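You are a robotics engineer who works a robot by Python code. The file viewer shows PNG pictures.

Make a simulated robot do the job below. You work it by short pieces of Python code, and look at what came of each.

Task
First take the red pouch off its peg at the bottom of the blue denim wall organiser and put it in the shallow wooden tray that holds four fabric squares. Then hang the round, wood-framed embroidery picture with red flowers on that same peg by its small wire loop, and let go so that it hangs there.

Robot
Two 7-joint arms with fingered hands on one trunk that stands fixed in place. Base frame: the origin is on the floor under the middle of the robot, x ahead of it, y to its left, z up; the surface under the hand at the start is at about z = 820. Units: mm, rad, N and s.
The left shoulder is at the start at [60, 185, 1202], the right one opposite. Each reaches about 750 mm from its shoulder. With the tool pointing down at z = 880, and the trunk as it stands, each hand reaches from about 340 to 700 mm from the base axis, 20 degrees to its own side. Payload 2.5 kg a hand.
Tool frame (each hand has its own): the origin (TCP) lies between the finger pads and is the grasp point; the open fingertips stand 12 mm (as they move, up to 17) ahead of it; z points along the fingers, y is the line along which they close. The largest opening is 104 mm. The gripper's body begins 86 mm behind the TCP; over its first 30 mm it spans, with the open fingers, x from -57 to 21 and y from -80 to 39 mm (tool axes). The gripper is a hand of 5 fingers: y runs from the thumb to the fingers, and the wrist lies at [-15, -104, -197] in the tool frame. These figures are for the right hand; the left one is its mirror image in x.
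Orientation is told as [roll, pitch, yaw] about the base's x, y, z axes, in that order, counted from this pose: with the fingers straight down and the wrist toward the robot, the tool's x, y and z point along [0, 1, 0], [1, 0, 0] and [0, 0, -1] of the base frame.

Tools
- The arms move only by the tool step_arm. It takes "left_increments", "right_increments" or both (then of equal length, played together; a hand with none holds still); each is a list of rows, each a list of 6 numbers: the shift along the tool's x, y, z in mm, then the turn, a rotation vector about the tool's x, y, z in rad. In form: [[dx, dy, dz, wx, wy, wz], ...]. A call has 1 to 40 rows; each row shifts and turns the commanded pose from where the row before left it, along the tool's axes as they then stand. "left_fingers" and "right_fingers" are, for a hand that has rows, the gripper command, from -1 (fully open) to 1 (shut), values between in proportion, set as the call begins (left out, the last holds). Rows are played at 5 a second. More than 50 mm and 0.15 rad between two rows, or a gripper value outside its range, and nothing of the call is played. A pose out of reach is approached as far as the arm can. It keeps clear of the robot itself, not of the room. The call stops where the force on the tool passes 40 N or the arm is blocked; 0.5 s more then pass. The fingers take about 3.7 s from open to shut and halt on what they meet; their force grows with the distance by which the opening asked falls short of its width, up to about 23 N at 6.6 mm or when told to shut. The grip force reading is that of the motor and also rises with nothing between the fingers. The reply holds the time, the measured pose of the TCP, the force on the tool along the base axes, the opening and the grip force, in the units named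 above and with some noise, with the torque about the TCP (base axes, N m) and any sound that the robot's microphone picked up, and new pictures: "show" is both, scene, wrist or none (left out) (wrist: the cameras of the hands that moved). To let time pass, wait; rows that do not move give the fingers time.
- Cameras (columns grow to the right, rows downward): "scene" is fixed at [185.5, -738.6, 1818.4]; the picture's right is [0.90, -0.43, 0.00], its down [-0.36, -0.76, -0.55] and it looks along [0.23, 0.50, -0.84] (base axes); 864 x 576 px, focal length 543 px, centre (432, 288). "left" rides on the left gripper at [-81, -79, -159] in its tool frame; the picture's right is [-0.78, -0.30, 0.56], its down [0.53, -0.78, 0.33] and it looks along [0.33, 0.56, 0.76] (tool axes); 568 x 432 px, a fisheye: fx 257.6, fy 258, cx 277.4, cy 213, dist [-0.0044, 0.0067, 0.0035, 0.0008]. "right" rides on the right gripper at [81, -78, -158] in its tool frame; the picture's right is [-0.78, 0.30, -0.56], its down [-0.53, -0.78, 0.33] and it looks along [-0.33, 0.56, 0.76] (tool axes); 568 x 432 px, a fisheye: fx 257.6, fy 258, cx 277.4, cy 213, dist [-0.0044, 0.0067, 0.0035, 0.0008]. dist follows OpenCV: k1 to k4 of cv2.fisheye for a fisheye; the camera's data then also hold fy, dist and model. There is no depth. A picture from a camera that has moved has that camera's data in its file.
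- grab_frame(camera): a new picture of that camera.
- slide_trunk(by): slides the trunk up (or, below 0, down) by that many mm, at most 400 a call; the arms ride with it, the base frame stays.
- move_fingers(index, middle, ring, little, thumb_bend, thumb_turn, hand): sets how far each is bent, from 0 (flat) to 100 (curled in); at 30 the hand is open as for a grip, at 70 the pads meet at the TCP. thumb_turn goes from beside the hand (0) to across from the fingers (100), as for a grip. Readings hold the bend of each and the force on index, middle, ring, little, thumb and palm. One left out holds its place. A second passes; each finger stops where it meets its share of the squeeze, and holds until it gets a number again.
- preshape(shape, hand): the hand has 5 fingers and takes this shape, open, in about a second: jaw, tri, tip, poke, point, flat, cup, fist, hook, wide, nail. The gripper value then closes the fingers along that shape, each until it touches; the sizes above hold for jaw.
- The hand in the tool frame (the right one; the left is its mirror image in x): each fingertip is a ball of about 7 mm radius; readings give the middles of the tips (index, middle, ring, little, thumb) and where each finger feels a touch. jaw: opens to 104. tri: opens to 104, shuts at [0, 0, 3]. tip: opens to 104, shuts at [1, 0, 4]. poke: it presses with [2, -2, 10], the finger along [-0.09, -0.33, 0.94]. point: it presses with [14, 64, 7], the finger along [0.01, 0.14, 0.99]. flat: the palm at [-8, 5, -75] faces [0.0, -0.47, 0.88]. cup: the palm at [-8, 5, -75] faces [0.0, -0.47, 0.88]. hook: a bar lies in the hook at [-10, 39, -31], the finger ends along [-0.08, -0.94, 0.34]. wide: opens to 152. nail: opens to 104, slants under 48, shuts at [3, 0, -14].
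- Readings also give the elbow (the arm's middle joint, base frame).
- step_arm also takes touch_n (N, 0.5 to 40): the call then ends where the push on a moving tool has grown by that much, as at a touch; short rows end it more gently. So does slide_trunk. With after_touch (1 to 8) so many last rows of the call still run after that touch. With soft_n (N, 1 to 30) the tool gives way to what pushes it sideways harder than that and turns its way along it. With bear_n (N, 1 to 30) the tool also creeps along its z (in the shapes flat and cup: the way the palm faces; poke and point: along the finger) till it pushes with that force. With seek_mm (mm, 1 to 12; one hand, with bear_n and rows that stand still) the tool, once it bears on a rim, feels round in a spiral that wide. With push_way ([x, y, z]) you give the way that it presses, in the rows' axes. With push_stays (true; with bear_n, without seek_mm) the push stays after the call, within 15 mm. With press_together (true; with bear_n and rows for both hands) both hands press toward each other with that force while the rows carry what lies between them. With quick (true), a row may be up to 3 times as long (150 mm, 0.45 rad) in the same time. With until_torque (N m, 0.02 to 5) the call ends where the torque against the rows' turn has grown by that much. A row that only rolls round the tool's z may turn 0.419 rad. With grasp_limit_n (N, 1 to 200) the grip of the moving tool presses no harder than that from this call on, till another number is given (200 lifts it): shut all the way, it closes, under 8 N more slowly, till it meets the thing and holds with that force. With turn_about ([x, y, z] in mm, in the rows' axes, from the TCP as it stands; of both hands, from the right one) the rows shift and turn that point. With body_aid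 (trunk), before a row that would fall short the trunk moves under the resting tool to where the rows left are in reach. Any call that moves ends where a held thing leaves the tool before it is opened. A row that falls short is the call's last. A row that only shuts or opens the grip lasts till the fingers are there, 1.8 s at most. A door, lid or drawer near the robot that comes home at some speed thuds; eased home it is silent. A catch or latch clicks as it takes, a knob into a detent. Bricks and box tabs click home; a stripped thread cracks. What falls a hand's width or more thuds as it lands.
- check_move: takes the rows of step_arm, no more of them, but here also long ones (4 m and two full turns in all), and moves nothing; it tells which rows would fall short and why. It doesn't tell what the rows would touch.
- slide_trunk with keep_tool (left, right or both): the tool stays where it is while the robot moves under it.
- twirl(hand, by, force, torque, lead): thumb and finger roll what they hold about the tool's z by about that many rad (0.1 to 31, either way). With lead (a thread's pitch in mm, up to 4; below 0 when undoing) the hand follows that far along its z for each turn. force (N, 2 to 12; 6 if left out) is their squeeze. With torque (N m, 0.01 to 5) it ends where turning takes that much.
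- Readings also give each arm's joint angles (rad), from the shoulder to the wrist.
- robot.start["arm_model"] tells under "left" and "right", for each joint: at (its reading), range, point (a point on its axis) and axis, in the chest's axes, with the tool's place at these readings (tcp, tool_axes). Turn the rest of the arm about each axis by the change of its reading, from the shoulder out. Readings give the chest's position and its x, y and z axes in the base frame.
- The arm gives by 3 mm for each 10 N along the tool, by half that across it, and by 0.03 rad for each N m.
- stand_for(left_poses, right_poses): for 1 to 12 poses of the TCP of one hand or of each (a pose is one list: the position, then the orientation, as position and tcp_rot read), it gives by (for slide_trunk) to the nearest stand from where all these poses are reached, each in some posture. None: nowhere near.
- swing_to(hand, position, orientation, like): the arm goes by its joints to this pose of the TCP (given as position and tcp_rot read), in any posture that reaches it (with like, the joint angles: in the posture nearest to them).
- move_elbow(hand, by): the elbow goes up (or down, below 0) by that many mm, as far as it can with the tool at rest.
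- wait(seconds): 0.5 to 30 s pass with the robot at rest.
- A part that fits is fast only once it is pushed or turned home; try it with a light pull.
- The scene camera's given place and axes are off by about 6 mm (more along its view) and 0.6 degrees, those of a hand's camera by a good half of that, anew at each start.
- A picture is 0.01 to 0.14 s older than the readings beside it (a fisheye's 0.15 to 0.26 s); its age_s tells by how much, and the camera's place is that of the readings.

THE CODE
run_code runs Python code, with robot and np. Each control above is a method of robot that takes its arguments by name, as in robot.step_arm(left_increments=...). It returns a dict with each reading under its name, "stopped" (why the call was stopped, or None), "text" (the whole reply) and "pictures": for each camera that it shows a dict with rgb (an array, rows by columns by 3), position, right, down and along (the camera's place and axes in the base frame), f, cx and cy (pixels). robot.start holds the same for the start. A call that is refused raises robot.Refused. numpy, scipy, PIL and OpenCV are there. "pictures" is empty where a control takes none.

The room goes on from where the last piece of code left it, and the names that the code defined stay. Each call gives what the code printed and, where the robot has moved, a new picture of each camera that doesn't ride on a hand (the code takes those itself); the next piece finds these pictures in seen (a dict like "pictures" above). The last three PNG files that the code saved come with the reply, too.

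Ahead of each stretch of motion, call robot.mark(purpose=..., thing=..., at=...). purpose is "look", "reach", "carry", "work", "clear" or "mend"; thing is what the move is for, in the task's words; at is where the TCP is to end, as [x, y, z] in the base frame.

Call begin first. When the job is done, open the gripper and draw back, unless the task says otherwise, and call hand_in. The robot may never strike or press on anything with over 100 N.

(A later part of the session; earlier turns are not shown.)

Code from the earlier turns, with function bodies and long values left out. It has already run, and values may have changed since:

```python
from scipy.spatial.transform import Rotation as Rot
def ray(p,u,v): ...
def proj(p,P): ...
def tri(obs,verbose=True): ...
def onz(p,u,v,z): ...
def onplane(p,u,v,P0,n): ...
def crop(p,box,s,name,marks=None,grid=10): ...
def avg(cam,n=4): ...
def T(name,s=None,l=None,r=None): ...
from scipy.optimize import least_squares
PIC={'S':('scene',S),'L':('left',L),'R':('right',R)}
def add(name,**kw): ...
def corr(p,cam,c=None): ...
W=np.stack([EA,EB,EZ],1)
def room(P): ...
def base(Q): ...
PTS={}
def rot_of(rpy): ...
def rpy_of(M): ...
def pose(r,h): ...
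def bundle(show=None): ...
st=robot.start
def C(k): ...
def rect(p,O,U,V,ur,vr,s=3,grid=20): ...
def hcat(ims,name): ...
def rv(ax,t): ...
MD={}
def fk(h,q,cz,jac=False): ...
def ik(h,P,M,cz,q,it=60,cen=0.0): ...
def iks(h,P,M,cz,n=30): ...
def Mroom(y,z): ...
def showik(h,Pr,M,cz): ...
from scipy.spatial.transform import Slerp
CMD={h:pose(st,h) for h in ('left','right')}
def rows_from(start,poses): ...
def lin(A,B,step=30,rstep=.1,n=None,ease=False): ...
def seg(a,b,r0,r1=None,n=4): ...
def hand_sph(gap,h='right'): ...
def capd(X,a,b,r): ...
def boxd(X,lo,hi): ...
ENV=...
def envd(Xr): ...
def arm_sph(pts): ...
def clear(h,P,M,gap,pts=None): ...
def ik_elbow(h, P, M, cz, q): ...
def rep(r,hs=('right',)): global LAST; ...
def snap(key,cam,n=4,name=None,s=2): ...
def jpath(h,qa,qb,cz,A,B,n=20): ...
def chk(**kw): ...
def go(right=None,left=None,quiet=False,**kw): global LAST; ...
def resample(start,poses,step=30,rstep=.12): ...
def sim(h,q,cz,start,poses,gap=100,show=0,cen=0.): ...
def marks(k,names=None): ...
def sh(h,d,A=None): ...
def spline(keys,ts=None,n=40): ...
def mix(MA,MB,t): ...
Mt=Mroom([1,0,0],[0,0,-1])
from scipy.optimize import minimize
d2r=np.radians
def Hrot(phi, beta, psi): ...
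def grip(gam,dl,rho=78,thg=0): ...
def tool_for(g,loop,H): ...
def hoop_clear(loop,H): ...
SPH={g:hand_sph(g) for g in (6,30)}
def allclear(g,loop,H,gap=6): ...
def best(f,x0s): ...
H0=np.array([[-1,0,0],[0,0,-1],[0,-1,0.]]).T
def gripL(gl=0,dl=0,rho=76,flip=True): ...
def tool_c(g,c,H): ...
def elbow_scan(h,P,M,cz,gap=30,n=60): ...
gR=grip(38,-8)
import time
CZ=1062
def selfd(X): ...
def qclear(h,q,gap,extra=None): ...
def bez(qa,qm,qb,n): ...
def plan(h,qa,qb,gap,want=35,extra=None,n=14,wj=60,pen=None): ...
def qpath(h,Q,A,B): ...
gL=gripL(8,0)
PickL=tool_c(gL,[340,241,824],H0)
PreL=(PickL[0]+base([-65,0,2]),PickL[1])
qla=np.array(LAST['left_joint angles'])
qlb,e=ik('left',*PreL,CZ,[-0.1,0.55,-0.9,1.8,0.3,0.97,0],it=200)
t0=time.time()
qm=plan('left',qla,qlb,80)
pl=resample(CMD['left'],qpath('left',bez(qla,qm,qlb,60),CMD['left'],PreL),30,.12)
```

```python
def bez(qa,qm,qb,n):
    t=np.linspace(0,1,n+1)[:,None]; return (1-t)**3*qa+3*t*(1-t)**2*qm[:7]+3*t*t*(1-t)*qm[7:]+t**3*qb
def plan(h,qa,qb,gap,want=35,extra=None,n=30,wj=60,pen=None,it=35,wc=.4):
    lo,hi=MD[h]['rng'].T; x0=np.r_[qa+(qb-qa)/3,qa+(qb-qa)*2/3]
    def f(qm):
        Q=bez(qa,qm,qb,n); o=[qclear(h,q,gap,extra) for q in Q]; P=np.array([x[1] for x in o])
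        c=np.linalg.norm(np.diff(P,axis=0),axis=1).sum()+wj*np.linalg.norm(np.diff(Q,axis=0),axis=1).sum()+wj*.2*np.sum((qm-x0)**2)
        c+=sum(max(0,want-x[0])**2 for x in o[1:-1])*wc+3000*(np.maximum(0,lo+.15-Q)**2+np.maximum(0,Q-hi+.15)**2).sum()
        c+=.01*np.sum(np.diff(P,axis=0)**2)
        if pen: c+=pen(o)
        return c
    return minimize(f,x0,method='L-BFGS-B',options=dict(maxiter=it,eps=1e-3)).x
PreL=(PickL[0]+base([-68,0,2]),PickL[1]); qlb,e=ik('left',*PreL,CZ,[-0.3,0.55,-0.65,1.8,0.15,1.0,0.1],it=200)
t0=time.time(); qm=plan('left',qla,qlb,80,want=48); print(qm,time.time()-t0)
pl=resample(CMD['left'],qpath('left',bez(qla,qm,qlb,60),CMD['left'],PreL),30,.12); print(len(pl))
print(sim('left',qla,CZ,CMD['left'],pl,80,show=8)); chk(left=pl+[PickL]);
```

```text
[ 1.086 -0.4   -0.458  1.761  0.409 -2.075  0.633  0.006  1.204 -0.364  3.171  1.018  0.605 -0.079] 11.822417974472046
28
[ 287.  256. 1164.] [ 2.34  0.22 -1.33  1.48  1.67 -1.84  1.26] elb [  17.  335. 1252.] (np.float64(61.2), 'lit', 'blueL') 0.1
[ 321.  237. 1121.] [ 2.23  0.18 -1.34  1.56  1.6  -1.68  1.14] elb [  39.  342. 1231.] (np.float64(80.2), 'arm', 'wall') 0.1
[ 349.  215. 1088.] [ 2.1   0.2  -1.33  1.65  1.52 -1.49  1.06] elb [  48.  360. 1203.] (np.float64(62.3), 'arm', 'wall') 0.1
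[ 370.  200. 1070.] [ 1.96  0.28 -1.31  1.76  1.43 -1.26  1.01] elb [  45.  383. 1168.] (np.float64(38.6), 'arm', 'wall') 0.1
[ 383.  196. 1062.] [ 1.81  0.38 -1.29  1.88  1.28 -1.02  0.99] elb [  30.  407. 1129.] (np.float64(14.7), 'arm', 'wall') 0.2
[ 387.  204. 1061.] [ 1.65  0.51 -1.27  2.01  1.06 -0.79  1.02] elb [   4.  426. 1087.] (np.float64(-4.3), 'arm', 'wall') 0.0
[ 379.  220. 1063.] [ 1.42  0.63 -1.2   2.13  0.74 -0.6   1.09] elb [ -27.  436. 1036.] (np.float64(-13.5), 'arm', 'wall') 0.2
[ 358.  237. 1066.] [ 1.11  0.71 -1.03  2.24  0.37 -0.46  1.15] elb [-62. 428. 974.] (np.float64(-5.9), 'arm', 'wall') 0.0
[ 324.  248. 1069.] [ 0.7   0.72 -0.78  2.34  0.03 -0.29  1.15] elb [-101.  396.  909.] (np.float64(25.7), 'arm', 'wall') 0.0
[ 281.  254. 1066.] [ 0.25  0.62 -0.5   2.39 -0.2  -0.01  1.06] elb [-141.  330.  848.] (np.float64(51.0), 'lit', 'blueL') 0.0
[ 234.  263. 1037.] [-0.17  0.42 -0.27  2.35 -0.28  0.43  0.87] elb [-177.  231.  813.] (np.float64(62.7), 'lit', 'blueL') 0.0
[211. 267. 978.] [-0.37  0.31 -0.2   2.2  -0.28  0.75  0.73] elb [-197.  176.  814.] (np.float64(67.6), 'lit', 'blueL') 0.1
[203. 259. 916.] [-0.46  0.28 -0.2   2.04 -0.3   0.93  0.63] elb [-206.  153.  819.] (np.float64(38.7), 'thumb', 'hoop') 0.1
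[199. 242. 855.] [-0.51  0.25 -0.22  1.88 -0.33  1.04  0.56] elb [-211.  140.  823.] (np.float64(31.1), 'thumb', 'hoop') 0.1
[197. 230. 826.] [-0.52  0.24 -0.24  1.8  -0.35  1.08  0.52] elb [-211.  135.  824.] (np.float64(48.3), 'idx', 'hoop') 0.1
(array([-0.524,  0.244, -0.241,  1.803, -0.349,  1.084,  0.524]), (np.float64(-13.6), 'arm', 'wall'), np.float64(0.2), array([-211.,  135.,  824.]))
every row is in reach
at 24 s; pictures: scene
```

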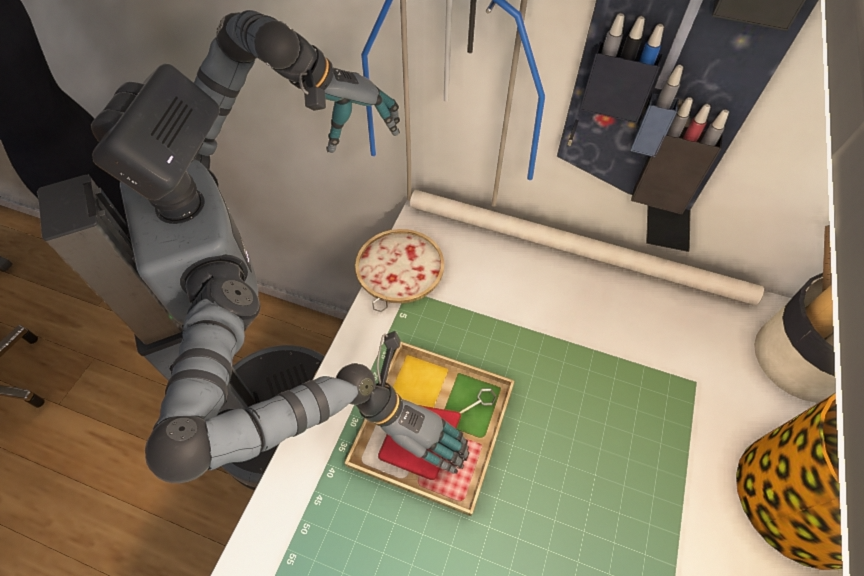

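```python
Hh=rv([0,0,1],d2r(-50))@H0; ch=np.array([345,150,930.])
HoR=tool_c(gR,ch,Hh); HoL=tool_c(gL,ch,Hh); print(room(HoR[0]),room(HoL[0]))
elbow_scan('left',*HoL,CZ)
WaitR=(HoR[0]+HoR[1]@[25,0,-80],HoR[1]); print(room(WaitR[0]))
elbow_scan('right',*WaitR,CZ)
UpR=sh('right',[0,0,45])
qra,_,_,_=sim('right',LAST['right_joint angles'],CZ,CMD['right'],[UpR],140)
qrb,e=ik('right',*WaitR,CZ,[1.0,1.5,-1.1,1.5,-.9,1.2,-1.1],it=200); print(qra,qrb,e)
t0=time.time(); qmr=plan('right',qra,qrb,100,want=40); print(qmr,time.time()-t0)
pr=resample(CMD['right'],[UpR]+qpath('right',bez(qra,qmr,qrb,60),UpR,WaitR),30,.14); print(len(pr))
print(sim('right',LAST['right_joint angles'],CZ,CMD['right'],pr,100,show=10)); chk(right=pr[:39]+[HoR]);
```

```text
[422.952 152.722 930.   ] [288.521 200.854 930.   ]
   left [ 0.16 -0.18  0.    1.56 -1.1   1.55  1.75] elbow [ -8. 184. 803.] wrist [174. 362. 824.] (np.float64(9.2), 'cuff', 'hoop')
   left [ 0.22  0.14 -0.34  1.56  2.41 -1.28 -1.6 ] elbow [-54. 248. 804.] wrist [174. 362. 824.] (np.float64(9.2), 'cuff', 'hoop')
   left [ 0.25  0.21 -0.44  1.56 -0.63  1.22  1.47] elbow [-63. 267. 809.] wrist [174. 362. 824.] (np.float64(9.2), 'cuff', 'hoop')
   left [ 0.56  0.54 -1.03  1.56  0.02  1.08  0.99] elbow [-78. 358. 864.] wrist [174. 362. 824.] (np.float64(9.2), 'cuff', 'hoop')
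   left [ 0.86  0.62 -1.48  1.56 -2.72 -1.15 -2.45] elbow [-63. 398. 913.] wrist [174. 362. 824.] (np.float64(9.2), 'cuff', 'hoop')
   left [ 0.99  0.62 -1.67  1.56  0.57  1.2   0.58] elbow [-52. 409. 935.] wrist [174. 362. 824.] (np.float64(9.2), 'cuff', 'hoop')
[486.547  98.126 930.   ]
   right [ 0.36  0.91  0.25  1.53  1.8  -1.87  2.01] elbow [ 380. -188.  918.] wrist [ 578.  -76. 1036.] (np.float64(34.8), 'ring', 'tray')
   right [ 0.33  1.32 -0.19  1.53 -0.92  1.48 -1.31] elbow [ 388. -244. 1003.] wrist [ 579.  -76. 1035.] (np.float64(34.8), 'ring', 'tray')
   right [ 0.34  1.33 -0.2   1.53  2.23 -1.47  1.82] elbow [ 388. -244. 1005.] wrist [ 578.  -76. 1036.] (np.float64(34.8), 'ring', 'tray')
   right [ 1.01  1.48 -1.07  1.53 -0.7   1.33 -1.45] elbow [ 391. -250. 1050.] wrist [ 579.  -76. 1035.] (np.float64(34.8), 'ring', 'tray')
   right [ 1.46  1.49 -1.55  1.53 -0.65  1.31 -1.48] elbow [ 392. -250. 1059.] wrist [ 579.  -76. 1036.] (np.float64(34.8), 'ring', 'tray')
   right [ 1.53  1.49 -1.63  1.53  2.49 -1.3   1.65] elbow [ 392. -249. 1060.] wrist [ 578.  -76. 1036.] (np.float64(34.8), 'ring', 'tray')
   right [ 2.03  1.48 -2.18  1.53 -0.59  1.27 -1.53] elbow [ 392. -248. 1071.] wrist [ 579.  -76. 1036.] (np.float64(34.8), 'ring', 'tray')
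   right [-0.51  1.85  0.14  1.53 -0.31  1.18 -1.74] elbow [ 395. -234. 1120.] wrist [ 579.  -76. 1035.] (np.float64(34.8), 'ring', 'tray')
   right [-0.58  2.29 -0.29  1.53  0.36  1.19 -2.24] elbow [ 398. -157. 1198.] wrist [ 579.  -76. 1035.] (np.float64(34.8), 'ring', 'tray')
   right [ 2.25  0.38  2.42  1.53  1.04  1.57 -2.68] elbow [ 395.  -25. 1206.] wrist [ 578.  -76. 1036.] (np.float64(34.8), 'ring', 'tray')
[ 0.807  2.179 -0.975  2.28   1.188 -0.964  1.273] [ 1.006  1.484 -1.06   1.534 -0.702  1.331 -1.452] 0.0011001539145532222
[ 0.48   2.503 -1.215  2.518  0.232  0.261  0.484  1.076  2.446 -1.172  2.272  0.032  0.636 -0.229] 10.676165103912354
36
[ 532. -112.  859.] [ 0.79  2.12 -1.1   2.29  1.01 -0.91  1.39] elb [ 284. -317. 1157.] (np.float64(1.9), 'idx', 'tray') 0.2
[ 538. -107.  897.] [ 0.82  2.2  -1.02  2.31  1.08 -0.85  1.15] elb [ 265. -320. 1170.] (np.float64(36.3), 'thumb', 'tray') 0.0
[543. -97. 901.] [ 0.82  2.23 -1.07  2.34  0.96 -0.68  0.97] elb [ 257. -321. 1173.] (np.float64(36.6), 'thumb', 'tray') 0.0
[542. -84. 908.] [ 0.81  2.27 -1.11  2.36  0.86 -0.5   0.79] elb [ 250. -321. 1179.] (np.float64(41.2), 'thumb', 'tray') 0.0
[539. -68. 916.] [ 0.78  2.31 -1.12  2.37  0.78 -0.3   0.61] elb [ 244. -318. 1189.] (np.float64(49.5), 'thumb', 'tray') 0.0
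[533. -52. 926.] [ 0.74  2.35 -1.12  2.37  0.68 -0.11  0.46] elb [ 239. -313. 1199.] (np.float64(61.4), 'thumb', 'tray') 0.0
[527. -36. 937.] [ 0.72  2.37 -1.13  2.35  0.55  0.06  0.33] elb [ 237. -311. 1204.] (np.float64(76.6), 'thumb', 'tray') 0.0
[522. -20. 949.] [ 0.73  2.36 -1.13  2.33  0.41  0.22  0.19] elb [ 236. -312. 1202.] (np.float64(89.3), 'idx', 'tray') 0.0
[517.  -6. 962.] [ 0.76  2.34 -1.13  2.29  0.28  0.36  0.05] elb [ 238. -316. 1195.] (np.float64(94.9), 'idx', 'tray') 0.0
[513.   7. 974.] [ 0.8   2.3  -1.13  2.23  0.15  0.49 -0.1 ] elb [ 244. -320. 1184.] (np.float64(98.9), 'idx', 'tray') 0.0
[510.  19. 985.] [ 0.84  2.24 -1.13  2.17  0.03  0.61 -0.27] elb [ 254. -323. 1171.] (np.float64(100.9), 'idx', 'tray') 0.0
[507.  31. 992.] [ 0.88  2.16 -1.11  2.09 -0.08  0.73 -0.44] elb [ 269. -324. 1156.] (np.float64(97.0), 'idx', 'tray') 0.0
[505.  43. 995.] [ 0.91  2.07 -1.1   2.01 -0.19  0.84 -0.62] elb [ 288. -322. 1139.] (np.float64(89.1), 'idx', 'tray') 0.0
[503.  55. 992.] [ 0.93  1.96 -1.07  1.91 -0.3   0.96 -0.82] elb [ 311. -315. 1121.] (np.float64(77.8), 'idx', 'tray') 0.0
[500.  69. 981.] [ 0.94  1.82 -1.04  1.8  -0.42  1.07 -1.02] elb [ 337. -301. 1101.] (np.float64(62.9), 'idx', 'tray') 0.0
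[495.  83. 961.] [ 0.94  1.67 -1.01  1.68 -0.56  1.2  -1.22] elb [ 364. -281. 1077.] (np.float64(42.5), 'idx', 'tray') 0.0
[487.  98. 930.] [ 0.95  1.49 -0.99  1.54 -0.71  1.34 -1.43] elb [ 390. -251. 1050.] (np.float64(12.8), 'lit', 'tray') 0.0
(array([ 0.953,  1.49 , -0.993,  1.544, -0.708,  1.337, -1.435]), (np.float64(1.9), 'idx', 'tray'), np.float64(0.2), array([ 390., -251., 1050.]))
every row is in reach
at 24 s; pictures: scene
```

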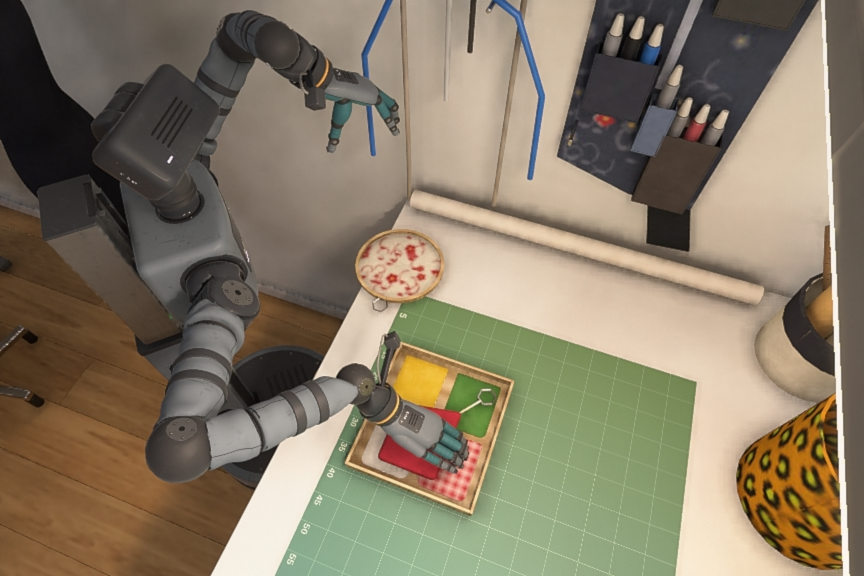

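```python
def plan2(h,qa,qb,B,gap,want=35,extra=None,n=24,wj=50,it=60,wc=.4,x0=None,pen=None):
    lo,hi=MD[h]['rng'].T
    if x0 is None: x0=np.r_[qa+(qb-qa)/3,qa+(qb-qa)*2/3,qb]
    def f(x):
        Q=bez(qa,x[:14],x[14:],n); o=[qclear(h,q,gap,extra) for q in Q]; P=np.array([v[1] for v in o]); dQ=np.diff(Q,axis=0); r=[]
        r+=list((np.diff(P,axis=0)*.2).ravel())+list((dQ*wj*.2).ravel())
        r+=[max(0,want-v[0])*np.sqrt(wc) for v in o[1:-1]]
        r+=list((60*(np.maximum(0,lo+.15-Q)+np.maximum(0,Q-hi+.15))).ravel())
        for q,d in zip((Q[1:]+Q[:-1])/2,dQ):
            nv=np.linalg.svd(fk(h,q,CZ,True)[3])[2][-1]; r+=list(400*nv*(nv@d))
        r+=list(3*(o[-1][1]-B[0]))+list(600*Rot.from_matrix(o[-1][2].T@B[1]).as_rotvec())
        if pen: r+=pen(o)
        return np.array(r)
    x=least_squares(f,x0,max_nfev=it,diff_step=1e-4).x
    return bez(qa,x[:14],x[14:],60)
t0=time.time(); Ql=plan2('left',qla,qlb,PreL,80,want=48,wc=1.0,it=30); print(time.time()-t0)
pl=resample(CMD['left'],qpath('left',Ql,CMD['left'],PreL),30,.12); print(len(pl))
print(sim('left',qla,CZ,CMD['left'],pl,80,show=8)); chk(left=pl[:39]+[PickL]);
```

```text
7.3305583000183105
38
[ 288.  256. 1164.] [ 2.33  0.23 -1.33  1.48  1.68 -1.83  1.28] elb [  16.  336. 1251.] (np.float64(60.2), 'lit', 'blueL') 0.1
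[ 332.  233. 1124.] [ 2.2   0.19 -1.33  1.5   1.64 -1.66  1.31] elb [  40.  347. 1225.] (np.float64(74.8), 'arm', 'wall') 0.1
[ 370.  201. 1084.] [ 2.05  0.16 -1.33  1.53  1.6  -1.47  1.34] elb [  62.  357. 1192.] (np.float64(64.9), 'arm', 'wall') 0.1
[ 399.  160. 1047.] [ 1.88  0.14 -1.32  1.56  1.55 -1.26  1.37] elb [  80.  366. 1150.] (np.float64(56.0), 'arm', 'wall') 0.1
[ 416.  119. 1022.] [ 1.71  0.13 -1.32  1.61  1.5  -1.04  1.39] elb [  90.  372. 1105.] (np.float64(49.7), 'arm', 'wall') 0.1
[ 423.   88. 1010.] [ 1.54  0.14 -1.31  1.65  1.44 -0.83  1.41] elb [  91.  376. 1060.] (np.float64(45.8), 'arm', 'blueL') 0.1
[ 423.   71. 1008.] [ 1.37  0.16 -1.29  1.71  1.39 -0.63  1.42] elb [  82.  378. 1014.] (np.float64(44.1), 'arm', 'wall') 0.1
[ 417.   73. 1010.] [ 1.19  0.22 -1.27  1.77  1.32 -0.42  1.43] elb [ 61. 378. 968.] (np.float64(43.6), 'arm', 'wall') 0.1
[ 402.  102. 1009.] [ 0.98  0.32 -1.22  1.85  1.22 -0.2   1.42] elb [ 22. 377. 922.] (np.float64(45.1), 'arm', 'wall') 0.1
[373. 153. 994.] [ 0.75  0.47 -1.14  1.96  1.11 -0.02  1.37] elb [-39. 373. 886.] (np.float64(49.2), 'arm', 'wall') 0.2
[336. 200. 973.] [ 0.58  0.65 -1.06  2.05  1.03  0.12  1.28] elb [-100.  371.  878.] (np.float64(50.7), 'arm', 'wall') 0.2
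[296. 238. 951.] [ 0.43  0.83 -0.98  2.12  0.95  0.22  1.16] elb [-156.  371.  891.] (np.float64(50.7), 'arm', 'wall') 0.1
[264. 261. 933.] [ 0.33  0.99 -0.91  2.17  0.88  0.29  1.04] elb [-196.  371.  912.] (np.float64(50.8), 'arm', 'wall') 0.1
[240. 277. 919.] [ 0.24  1.11 -0.84  2.2   0.81  0.35  0.9 ] elb [-223.  371.  935.] (np.float64(49.3), 'idx', 'blueL') 0.1
[222. 289. 905.] [ 0.15  1.2  -0.79  2.21  0.75  0.41  0.75] elb [-240.  369.  954.] (np.float64(46.7), 'thumb', 'hoop') 0.0
[209. 298. 890.] [ 0.07  1.24 -0.74  2.19  0.68  0.5   0.57] elb [-250.  366.  962.] (np.float64(47.2), 'thumb', 'hoop') 0.0
[201. 300. 870.] [-0.02  1.19 -0.73  2.12  0.59  0.63  0.35] elb [-253.  355.  948.] (np.float64(48.2), 'thumb', 'hoop') 0.1
[198. 280. 845.] [-0.13  1.   -0.76  1.99  0.47  0.83  0.11] elb [-246.  324.  903.] (np.float64(47.1), 'thumb', 'hoop') 0.2
[197. 237. 827.] [-0.22  0.73 -0.82  1.83  0.38  1.06 -0.08] elb [-230.  269.  852.] (np.float64(48.4), 'mid', 'hoop') 0.2
[197. 230. 826.] [-0.23  0.69 -0.83  1.8   0.36  1.09 -0.1 ] elb [-227.  261.  847.] (np.float64(48.3), 'idx', 'hoop') 0.2
(array([-0.23 ,  0.693, -0.83 ,  1.804,  0.365,  1.088, -0.096]), (np.float64(43.3), 'arm', 'wall'), np.float64(0.2), array([-227.,  261.,  847.]))
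every row is in reach
at 24 s; pictures: scene
```

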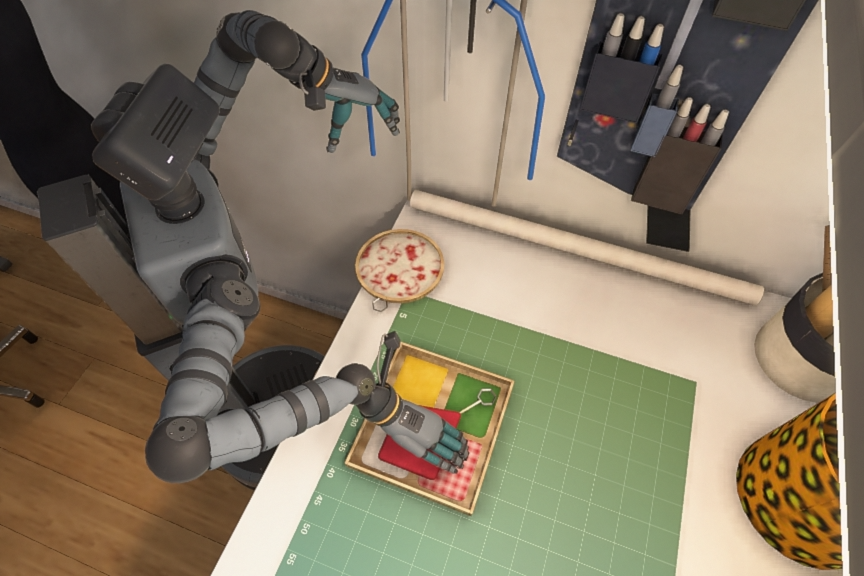

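```python
k=21
qk=sim('left',qla,CZ,CMD['left'],pl[:k],80)[0]; print(room(pl[k-1][0]),qk)
keys=[pl[k-3],pl[k-1],(base([285,215,975]),mix(pl[k-1][1],PreL[1],.55)),(base([205,240,915]),mix(pl[k-1][1],PreL[1],.85)),(base([188,236,855]),mix(pl[k-1][1],PreL[1],.97)),PreL]
sp=spline(keys,[-.14,0,.42,.74,.91,1],n=57)
pl2=resample(CMD['left'],pl[:k]+sp[7:],30,.125); print(len(pl2))
print(sim('left',qla,CZ,CMD['left'],pl2,70,show=8))
Hh=rv([0,0,1],d2r(-47))@H0; ch=np.array([342,150,945.])
HoR=tool_c(gR,ch,Hh); HoL=tool_c(gL,ch,Hh)
WaitR=(HoR[0]+HoR[1]@[25,0,-80],HoR[1]); qrb,e=ik('right',*WaitR,CZ,qrb,it=200)
pr=resample(CMD['right'],[UpR]+qpath('right',bez(qra,qmr,qrb,60),UpR,WaitR),25,.14); print(len(pr))
def retime(start,poses,n):
    al=[start]+list(poses); c=np.arange(len(al)); s=np.linspace(0,c[-1],n+1)[1:]
    return list(zip(np.stack([np.interp(s,c,[p[k] for p,m in al]) for k in range(3)],1),Slerp(c,Rot.from_matrix([m for p,m in al]))(s).as_matrix()))
def handgap(A,B,ga=80,gb=80):
    a=hand_sph(ga,'left')[0];b=hand_sph(gb,'right')[0]; Xa=A[0]+a[:,:3]@A[1].T;Xb=B[0]+b[:,:3]@B[1].T
    return (np.linalg.norm(Xa[:,None]-Xb[None],axis=2)-a[:,3:4]-b[None,:,3]).min()
n=max(len(pl2),len(pr)); pl3=retime(CMD['left'],pl2,n); pr3=retime(CMD['right'],pr,n)
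print([round(handgap(a,b,80,140)) for a,b in zip(pl3,pr3)])
print(sim('right',LAST['right_joint angles'],CZ,CMD['right'],pr3,70))
chk(left=pl3+[PickL],right=pr3+[HoR]);
```

```text
[341.822 193.908 976.502] [ 0.601  0.619 -1.069  2.031  1.039  0.099  1.294]
36
[ 288.  256. 1164.] [ 2.33  0.23 -1.33  1.48  1.68 -1.83  1.28] elb [  16.  336. 1251.] (np.float64(60.5), 'lit', 'blueL') 0.1
[ 332.  233. 1124.] [ 2.2   0.19 -1.33  1.5   1.64 -1.66  1.31] elb [  40.  347. 1225.] (np.float64(74.8), 'arm', 'wall') 0.1
[ 370.  201. 1084.] [ 2.05  0.16 -1.33  1.53  1.6  -1.47  1.34] elb [  62.  357. 1192.] (np.float64(64.9), 'arm', 'wall') 0.1
[ 399.  160. 1047.] [ 1.88  0.14 -1.32  1.56  1.55 -1.26  1.37] elb [  80.  366. 1150.] (np.float64(56.0), 'arm', 'wall') 0.1
[ 416.  120. 1022.] [ 1.71  0.13 -1.32  1.61  1.5  -1.04  1.39] elb [  90.  372. 1105.] (np.float64(49.5), 'arm', 'wall') 0.1
[ 423.   88. 1010.] [ 1.54  0.14 -1.31  1.65  1.44 -0.83  1.41] elb [  91.  376. 1060.] (np.float64(45.6), 'arm', 'wall') 0.1
[ 423.   71. 1008.] [ 1.37  0.17 -1.29  1.71  1.38 -0.63  1.42] elb [  82.  378. 1014.] (np.float64(43.6), 'arm', 'wall') 0.1
[ 417.   74. 1010.] [ 1.19  0.22 -1.27  1.78  1.31 -0.42  1.43] elb [ 60. 379. 968.] (np.float64(42.9), 'arm', 'wall') 0.1
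[ 401.  104. 1008.] [ 0.97  0.33 -1.22  1.86  1.2  -0.21  1.43] elb [ 20. 377. 920.] (np.float64(44.8), 'arm', 'wall') 0.2
[371. 155. 994.] [ 0.74  0.48 -1.13  1.96  1.09 -0.02  1.37] elb [-41. 373. 885.] (np.float64(49.4), 'arm', 'wall') 0.2
[335. 201. 974.] [ 0.54  0.63 -1.02  2.05  1.    0.1   1.26] elb [-101.  366.  872.] (np.float64(55.9), 'cuff', 'hoop') 0.2
[320. 213. 972.] [ 0.34  0.62 -0.84  2.13  0.89  0.06  1.07] elb [-127.  338.  851.] (np.float64(65.3), 'cuff', 'hoop') 0.1
[309. 215. 975.] [ 0.19  0.57 -0.71  2.21  0.75  0.    0.91] elb [-139.  310.  834.] (np.float64(78.4), 'cuff', 'hoop') 0.1
[298. 214. 977.] [ 0.08  0.53 -0.64  2.28  0.6  -0.01  0.76] elb [-152.  287.  825.] (np.float64(71.4), 'lit', 'blueL') 0.0
[278. 217. 973.] [-0.04  0.55 -0.59  2.34  0.47  0.07  0.63] elb [-176.  270.  825.] (np.float64(66.4), 'lit', 'blueL') 0.1
[242. 229. 953.] [-0.24  0.64 -0.52  2.34  0.35  0.31  0.5 ] elb [-221.  257.  841.] (np.float64(67.0), 'lit', 'blueL') 0.0
[202. 240. 909.] [-0.43  0.68 -0.46  2.2   0.22  0.67  0.35] elb [-255.  237.  859.] (np.float64(44.6), 'thumb', 'hoop') 0.0
[190. 235. 848.] [-0.45  0.58 -0.5   1.92  0.09  0.97  0.21] elb [-245.  212.  845.] (np.float64(42.6), 'thumb', 'hoop') 0.0
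[197. 230. 826.] [-0.4   0.51 -0.53  1.8   0.05  1.04  0.18] elb [-231.  205.  834.] (np.float64(44.9), 'idx', 'hoop') 0.0
(array([-0.405,  0.515, -0.535,  1.803,  0.052,  1.038,  0.175]), (np.float64(41.0), 'thumb', 'hoop'), np.float64(0.2), array([-231.,  205.,  834.]))
36
[291, 262, 237, 214, 195, 177, 162, 151, 144, 114, 85, 63, 48, 39, 40, 48, 60, 81, 105, 131, 155, 164, 165, 166, 167, 170, 174, 181, 194, 213, 239, 265, 284, 292, 292, 281]
(array([ 0.974,  1.423, -0.919,  1.493, -0.756,  1.436, -1.394]), (np.float64(1.8), 'idx', 'tray'), np.float64(0.2), array([ 398., -239., 1042.]))
every row is in reach
at 24 s; pictures: scene
```

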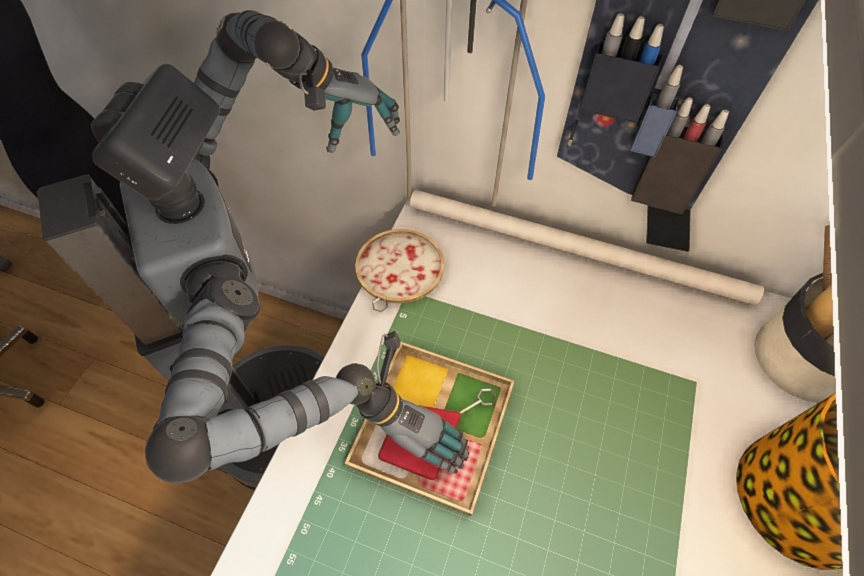

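```python
robot.mark(purpose='reach',thing='embroidery picture',at=list(PickL[0]))
r=go(left=pl3[:10],right=pr3[:10],left_fingers=-0.1)
pe=sim('left',qla,CZ,(pose(st,'left')[0]+[0,0,-140],pose(st,'left')[1]),pl3[:10],70)[3]; print('predicted elbow',pe)
res=sim('left',r['left_joint angles'],CZ,CMD['left'],pl3[10:],60); print(res)
if not r['stopped'] and np.linalg.norm(room(r['left_elbow'])-pe)<20 and res[1][0]>30:
    r=go(left=pl3[10:],right=pr3[10:],right_fingers=0.28)
    snap('L8','left',name='a.png');snap('R8','right',name='b.png');snap('S8','scene')
```

```text
t 27.6 stopped: None chest [3.5, -1.3, 1061.4]
right P [537.3 -66.  916.2] err [-1.3  0.5 -0.7] rot err [-0.004  0.004  0.   ] F [-0.9  0.2 -0.3] Mo [-0.    0.01  0.03] gap 141.1 grip 0.1
  q [0.778, 2.316, -1.121, 2.377, 0.759, -0.297, 0.616] elbow [ 241. -318. 1190.] ff [0.0, 0.0, 0.0, 0.0, 0.0, 0.1] bend [19.0, 20.0, 17.0, 6.0, 0.0, 100.0]
  tips [[6.3, 76.7, -10.5], [-11.6, 76.8, -8.6], [-26.9, 78.8, -12.2], [-43.2, 72.9, -31.7], [-0.5, -79.5, -10.2]]
left P [ 419.    98.1 1013.4] err [-2.7  0.   0.5] rot err [-0.001 -0.001 -0.003] F [-0.2  0.1 -0.7] Mo [0.01 0.01 0.02] gap 56.3 grip 0.0
  q [1.655, 0.145, -1.358, 1.637, 1.508, -0.869, 1.408] elbow [  87.  377. 1090.] ff [0.1, 0.0, 0.0, 0.1, 0.0, 0.0] bend [48.0, 48.0, 48.0, 49.0, 49.0, 100.0]
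  tips [[-6.5, 36.2, 3.7], [10.6, 35.7, 3.8], [27.0, 36.4, -0.6], [41.9, 34.4, -9.2], [0.0, -35.8, 2.7]]
   left joints allow a turn about the tool's z of [1.92, -1.222]
   right joints allow a turn about the tool's z of [0.349, -4.538]
predicted elbow [  92.  375. 1076.]
(array([-0.444,  0.467, -0.462,  1.817, -0.027,  1.032,  0.25 ]), (np.float64(36.5), 'arm', 'wall'), np.float64(0.2), array([-231.,  190.,  832.]))
t 33.3 stopped: None chest [1.8, -0.2, 1062.6]
right P [484.2 105.1 945.1] err [-1.9 -0.5  0.1] rot err [ 0.003 -0.001 -0.003] F [ 0.1 -0.1  0.6] Mo [-0.01  0.01 -0.01] gap 54.6 grip 0.0
  q [0.99, 1.435, -0.951, 1.504, -0.738, 1.417, -1.412] elbow [ 397. -240. 1044.] ff [0.0, 0.1, 0.1, 0.1, 0.0, 0.0] bend [49.0, 49.0, 49.0, 49.0, 49.0, 100.0]
  tips [[6.7, 34.1, 4.3], [-10.9, 33.6, 4.2], [-26.6, 35.2, 0.3], [-43.2, 36.6, -12.1], [0.0, -36.5, 3.1]]
left P [195.1 229.3 826.2] err [-1.6 -1.1  0.2] rot err [-0.008 -0.003 -0.001] F [ 0.6  0.4 -0.4] Mo [-0.02  0.01 -0.02] gap 56.3 grip 0.1
  q [-0.4, 0.506, -0.536, 1.792, 0.051, 1.049, 0.178] elbow [-229.  202.  832.] ff [0.0, 0.0, 0.0, 0.0, 0.1, 0.0] bend [48.0, 48.0, 48.0, 49.0, 48.0, 100.0]
  tips [[-6.5, 36.2, 3.7], [10.6, 35.7, 3.8], [27.0, 36.4, -0.6], [41.9, 34.4, -9.2], [0.0, -35.8, 2.7]]
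   left joints allow a turn about the tool's z of [2.094, -1.745]
   right joints allow a turn about the tool's z of [0.698, -1.047]
at 33 s; pictures: scene, a.png, b.png
```

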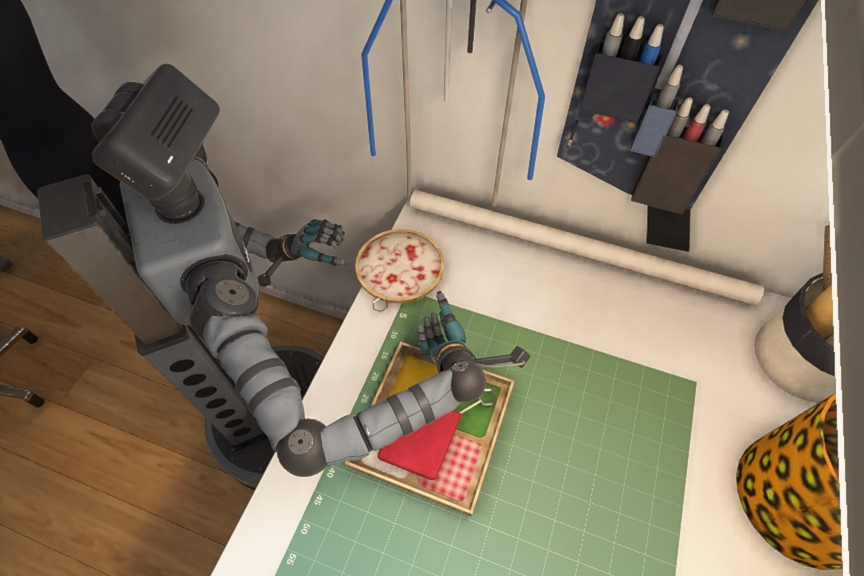

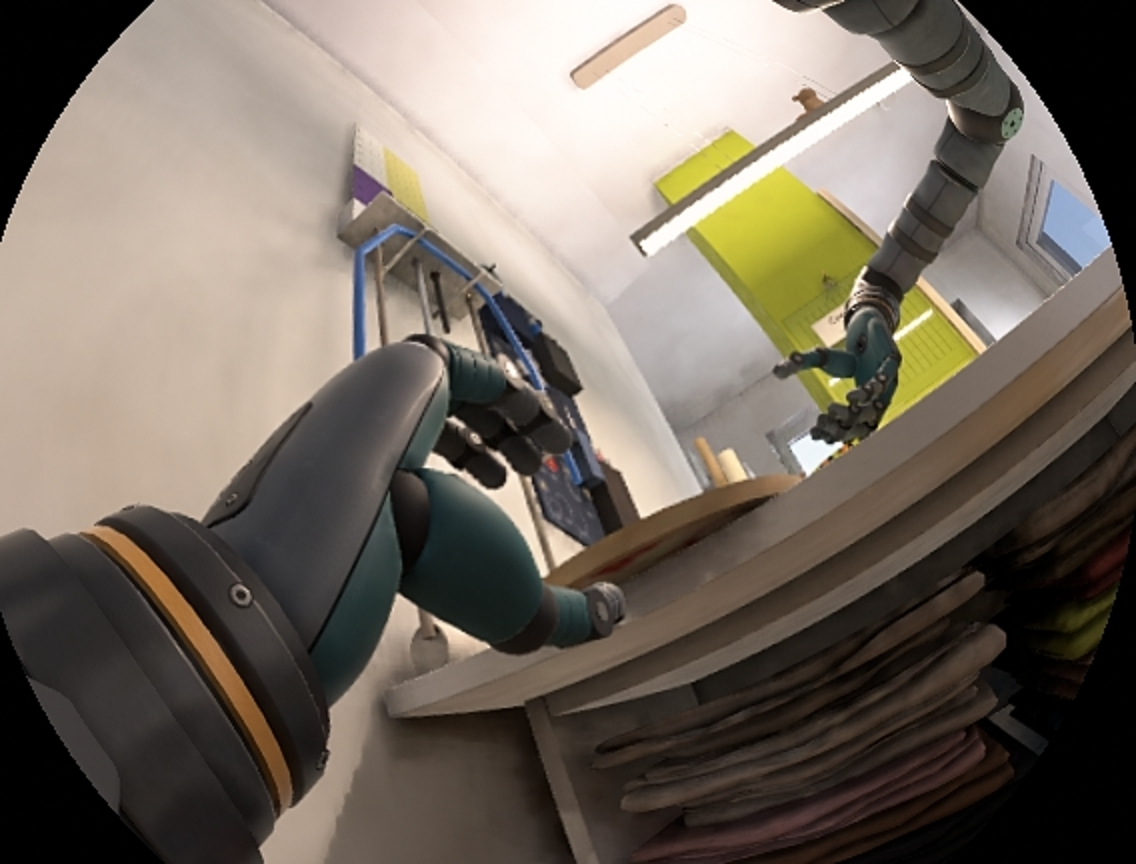

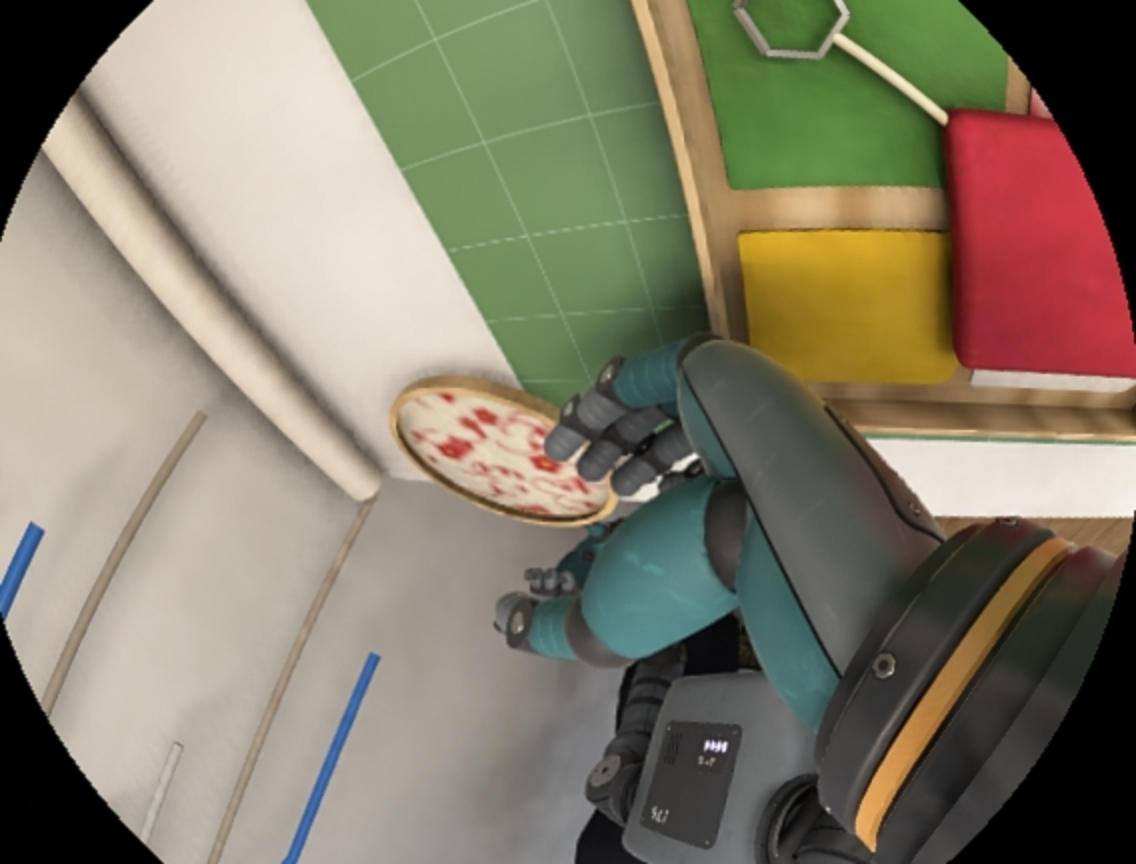

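```python
def circ(c,H,rad,n,k=60):
    t=np.linspace(0,2*np.pi,k,endpoint=False); return base(np.array(c)+np.stack([rad*np.cos(t),0*t+n,rad*np.sin(t)],1)@H.T)
def bright(p,g=.6):
    q=dict(p); q['rgb']=((p['rgb']/255.)**g*255).astype(np.uint8); return q
c0=[340,241,820]
edge=base([[284,b,z] for b in range(100,360,15) for z in (820,790)])
crop(bright(PIC['L8'][1]),(260,215,420,325),8,'a.png',marks=proj(C('L8'),np.r_[circ(c0,H0,98.5,0),circ(c0,H0,98.5,-14),edge]))
crop(PIC['R8'][1],(185,175,325,275),9,'b.png',marks=proj(C('R8'),np.r_[circ(c0,H0,98.5,0),circ(c0,H0,98.5,-14),[PTS[k] for k in ('fl1','fl2','fl3','dot')]]))
crop(bright(PIC['L8'][1],.5),(260,215,420,325),8,'c.png')
```

```text
at 33 s; pictures: a.png, b.png, c.png
```

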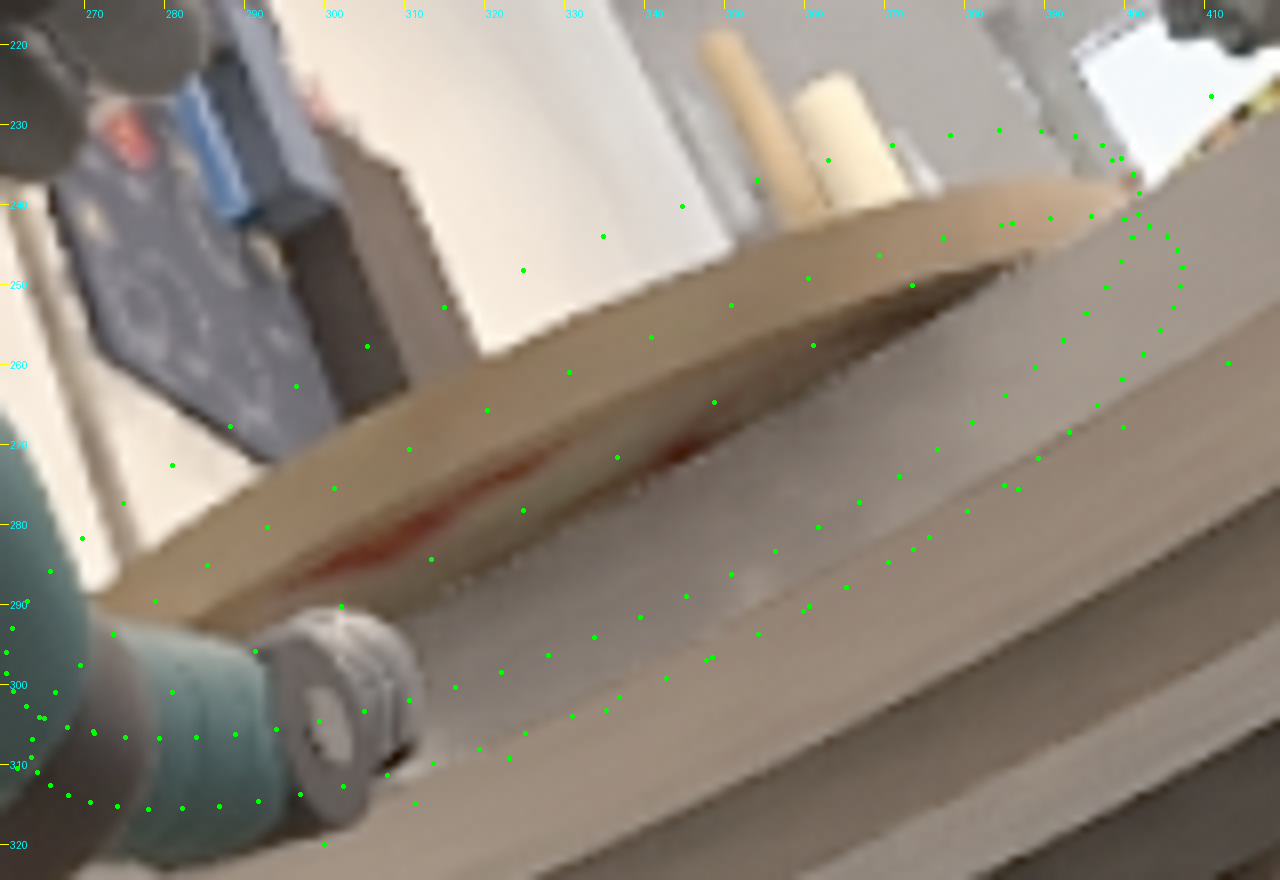

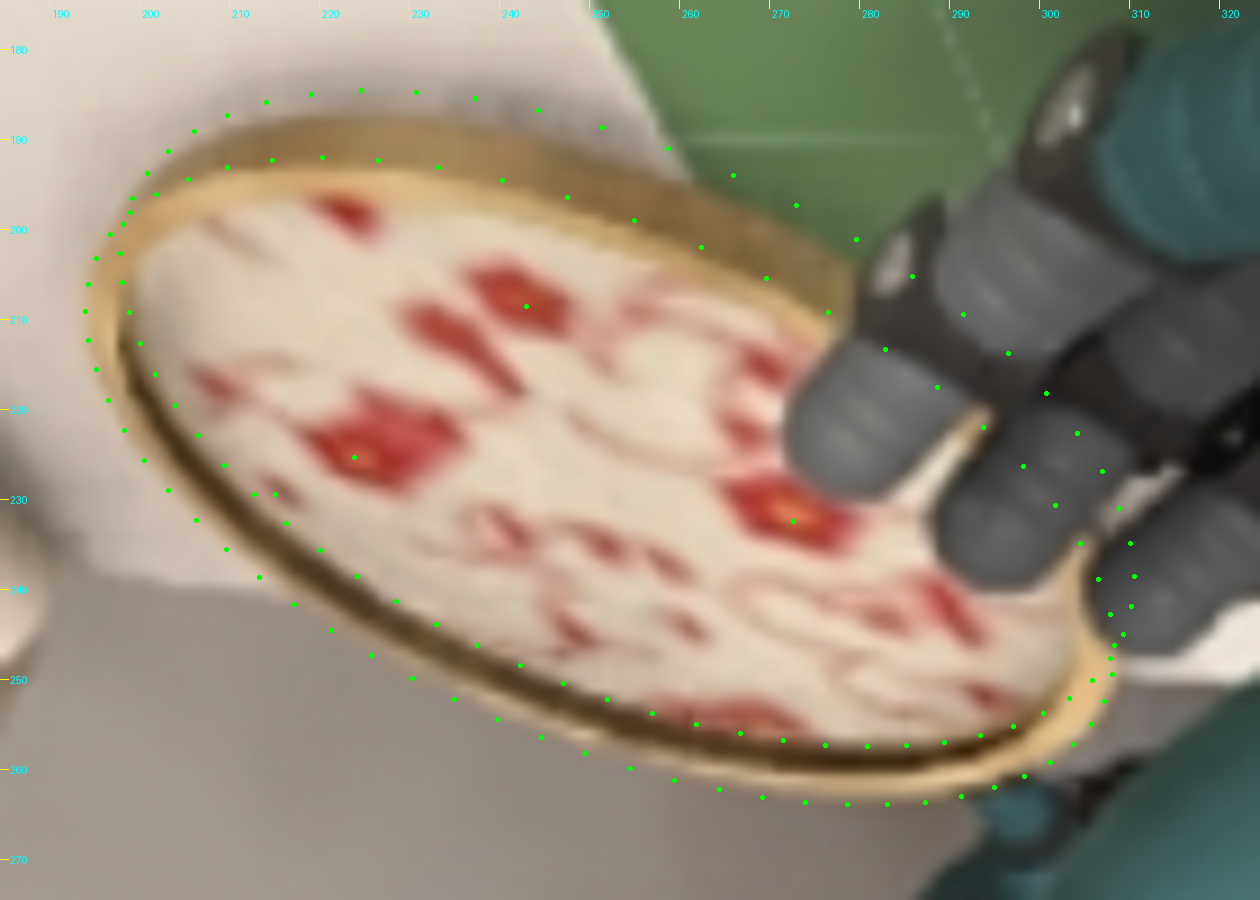

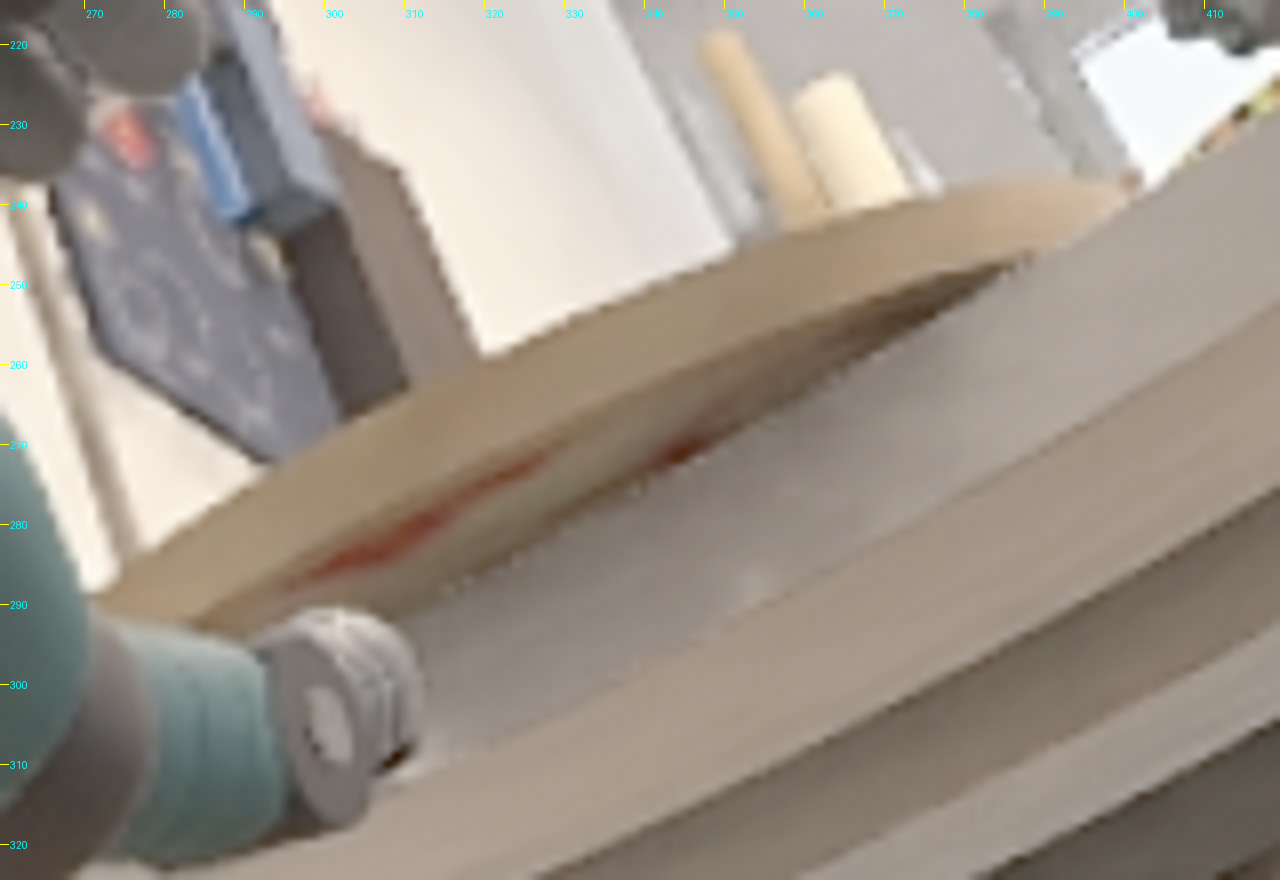

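```python
ps=[robot.grab_frame(camera='left')['pictures']['left'] for i in range(4)]
for p in ps: print(p['position'],p['along'],p['right'])
crop(PIC['L8'][1],(160,90,330,290),5,'a.png',marks=marks('L8'))
crop(PIC['R8'][1],(0,180,220,400),5,'b.png',marks=marks('R8'))
r=LAST
tp={h:pose(r,h)[0]+np.array(r[h+'_fingertips'])@pose(r,h)[1].T for h in ('left','right')}
crop(PIC['S8'][1],(290,205,480,370),6,'c.png',marks=proj(C('S8'),np.r_[tp['left'],tp['right']]))
print(proj(C('L8'),tp['left']),proj(PIC['L8'][1],tp['left']),proj(C('L8'),tp['right']))
```

```text
[132.6  81.5 745.5] [ 0.77  -0.301  0.563] [-0.156 -0.944 -0.292]
[132.6  81.5 745.5] [ 0.77  -0.301  0.563] [-0.156 -0.944 -0.292]
[132.6  81.5 745.5] [ 0.77  -0.301  0.563] [-0.156 -0.944 -0.292]
[132.6  81.5 745.5] [ 0.77  -0.301  0.563] [-0.156 -0.944 -0.292]
[[277.52  214.894]
 [262.745 225.755]
 [245.855 233.172]
 [228.193 240.765]
 [299.261 295.459]] [[278.306 216.705]
 [262.873 227.927]
 [245.283 235.547]
 [226.898 243.362]
 [300.844 301.225]] [[404.607 214.066]
 [408.078 208.096]
 [413.461 202.887]
 [422.577 195.954]
 [387.32  183.449]]
at 33 s; pictures: a.png, b.png, c.png
```

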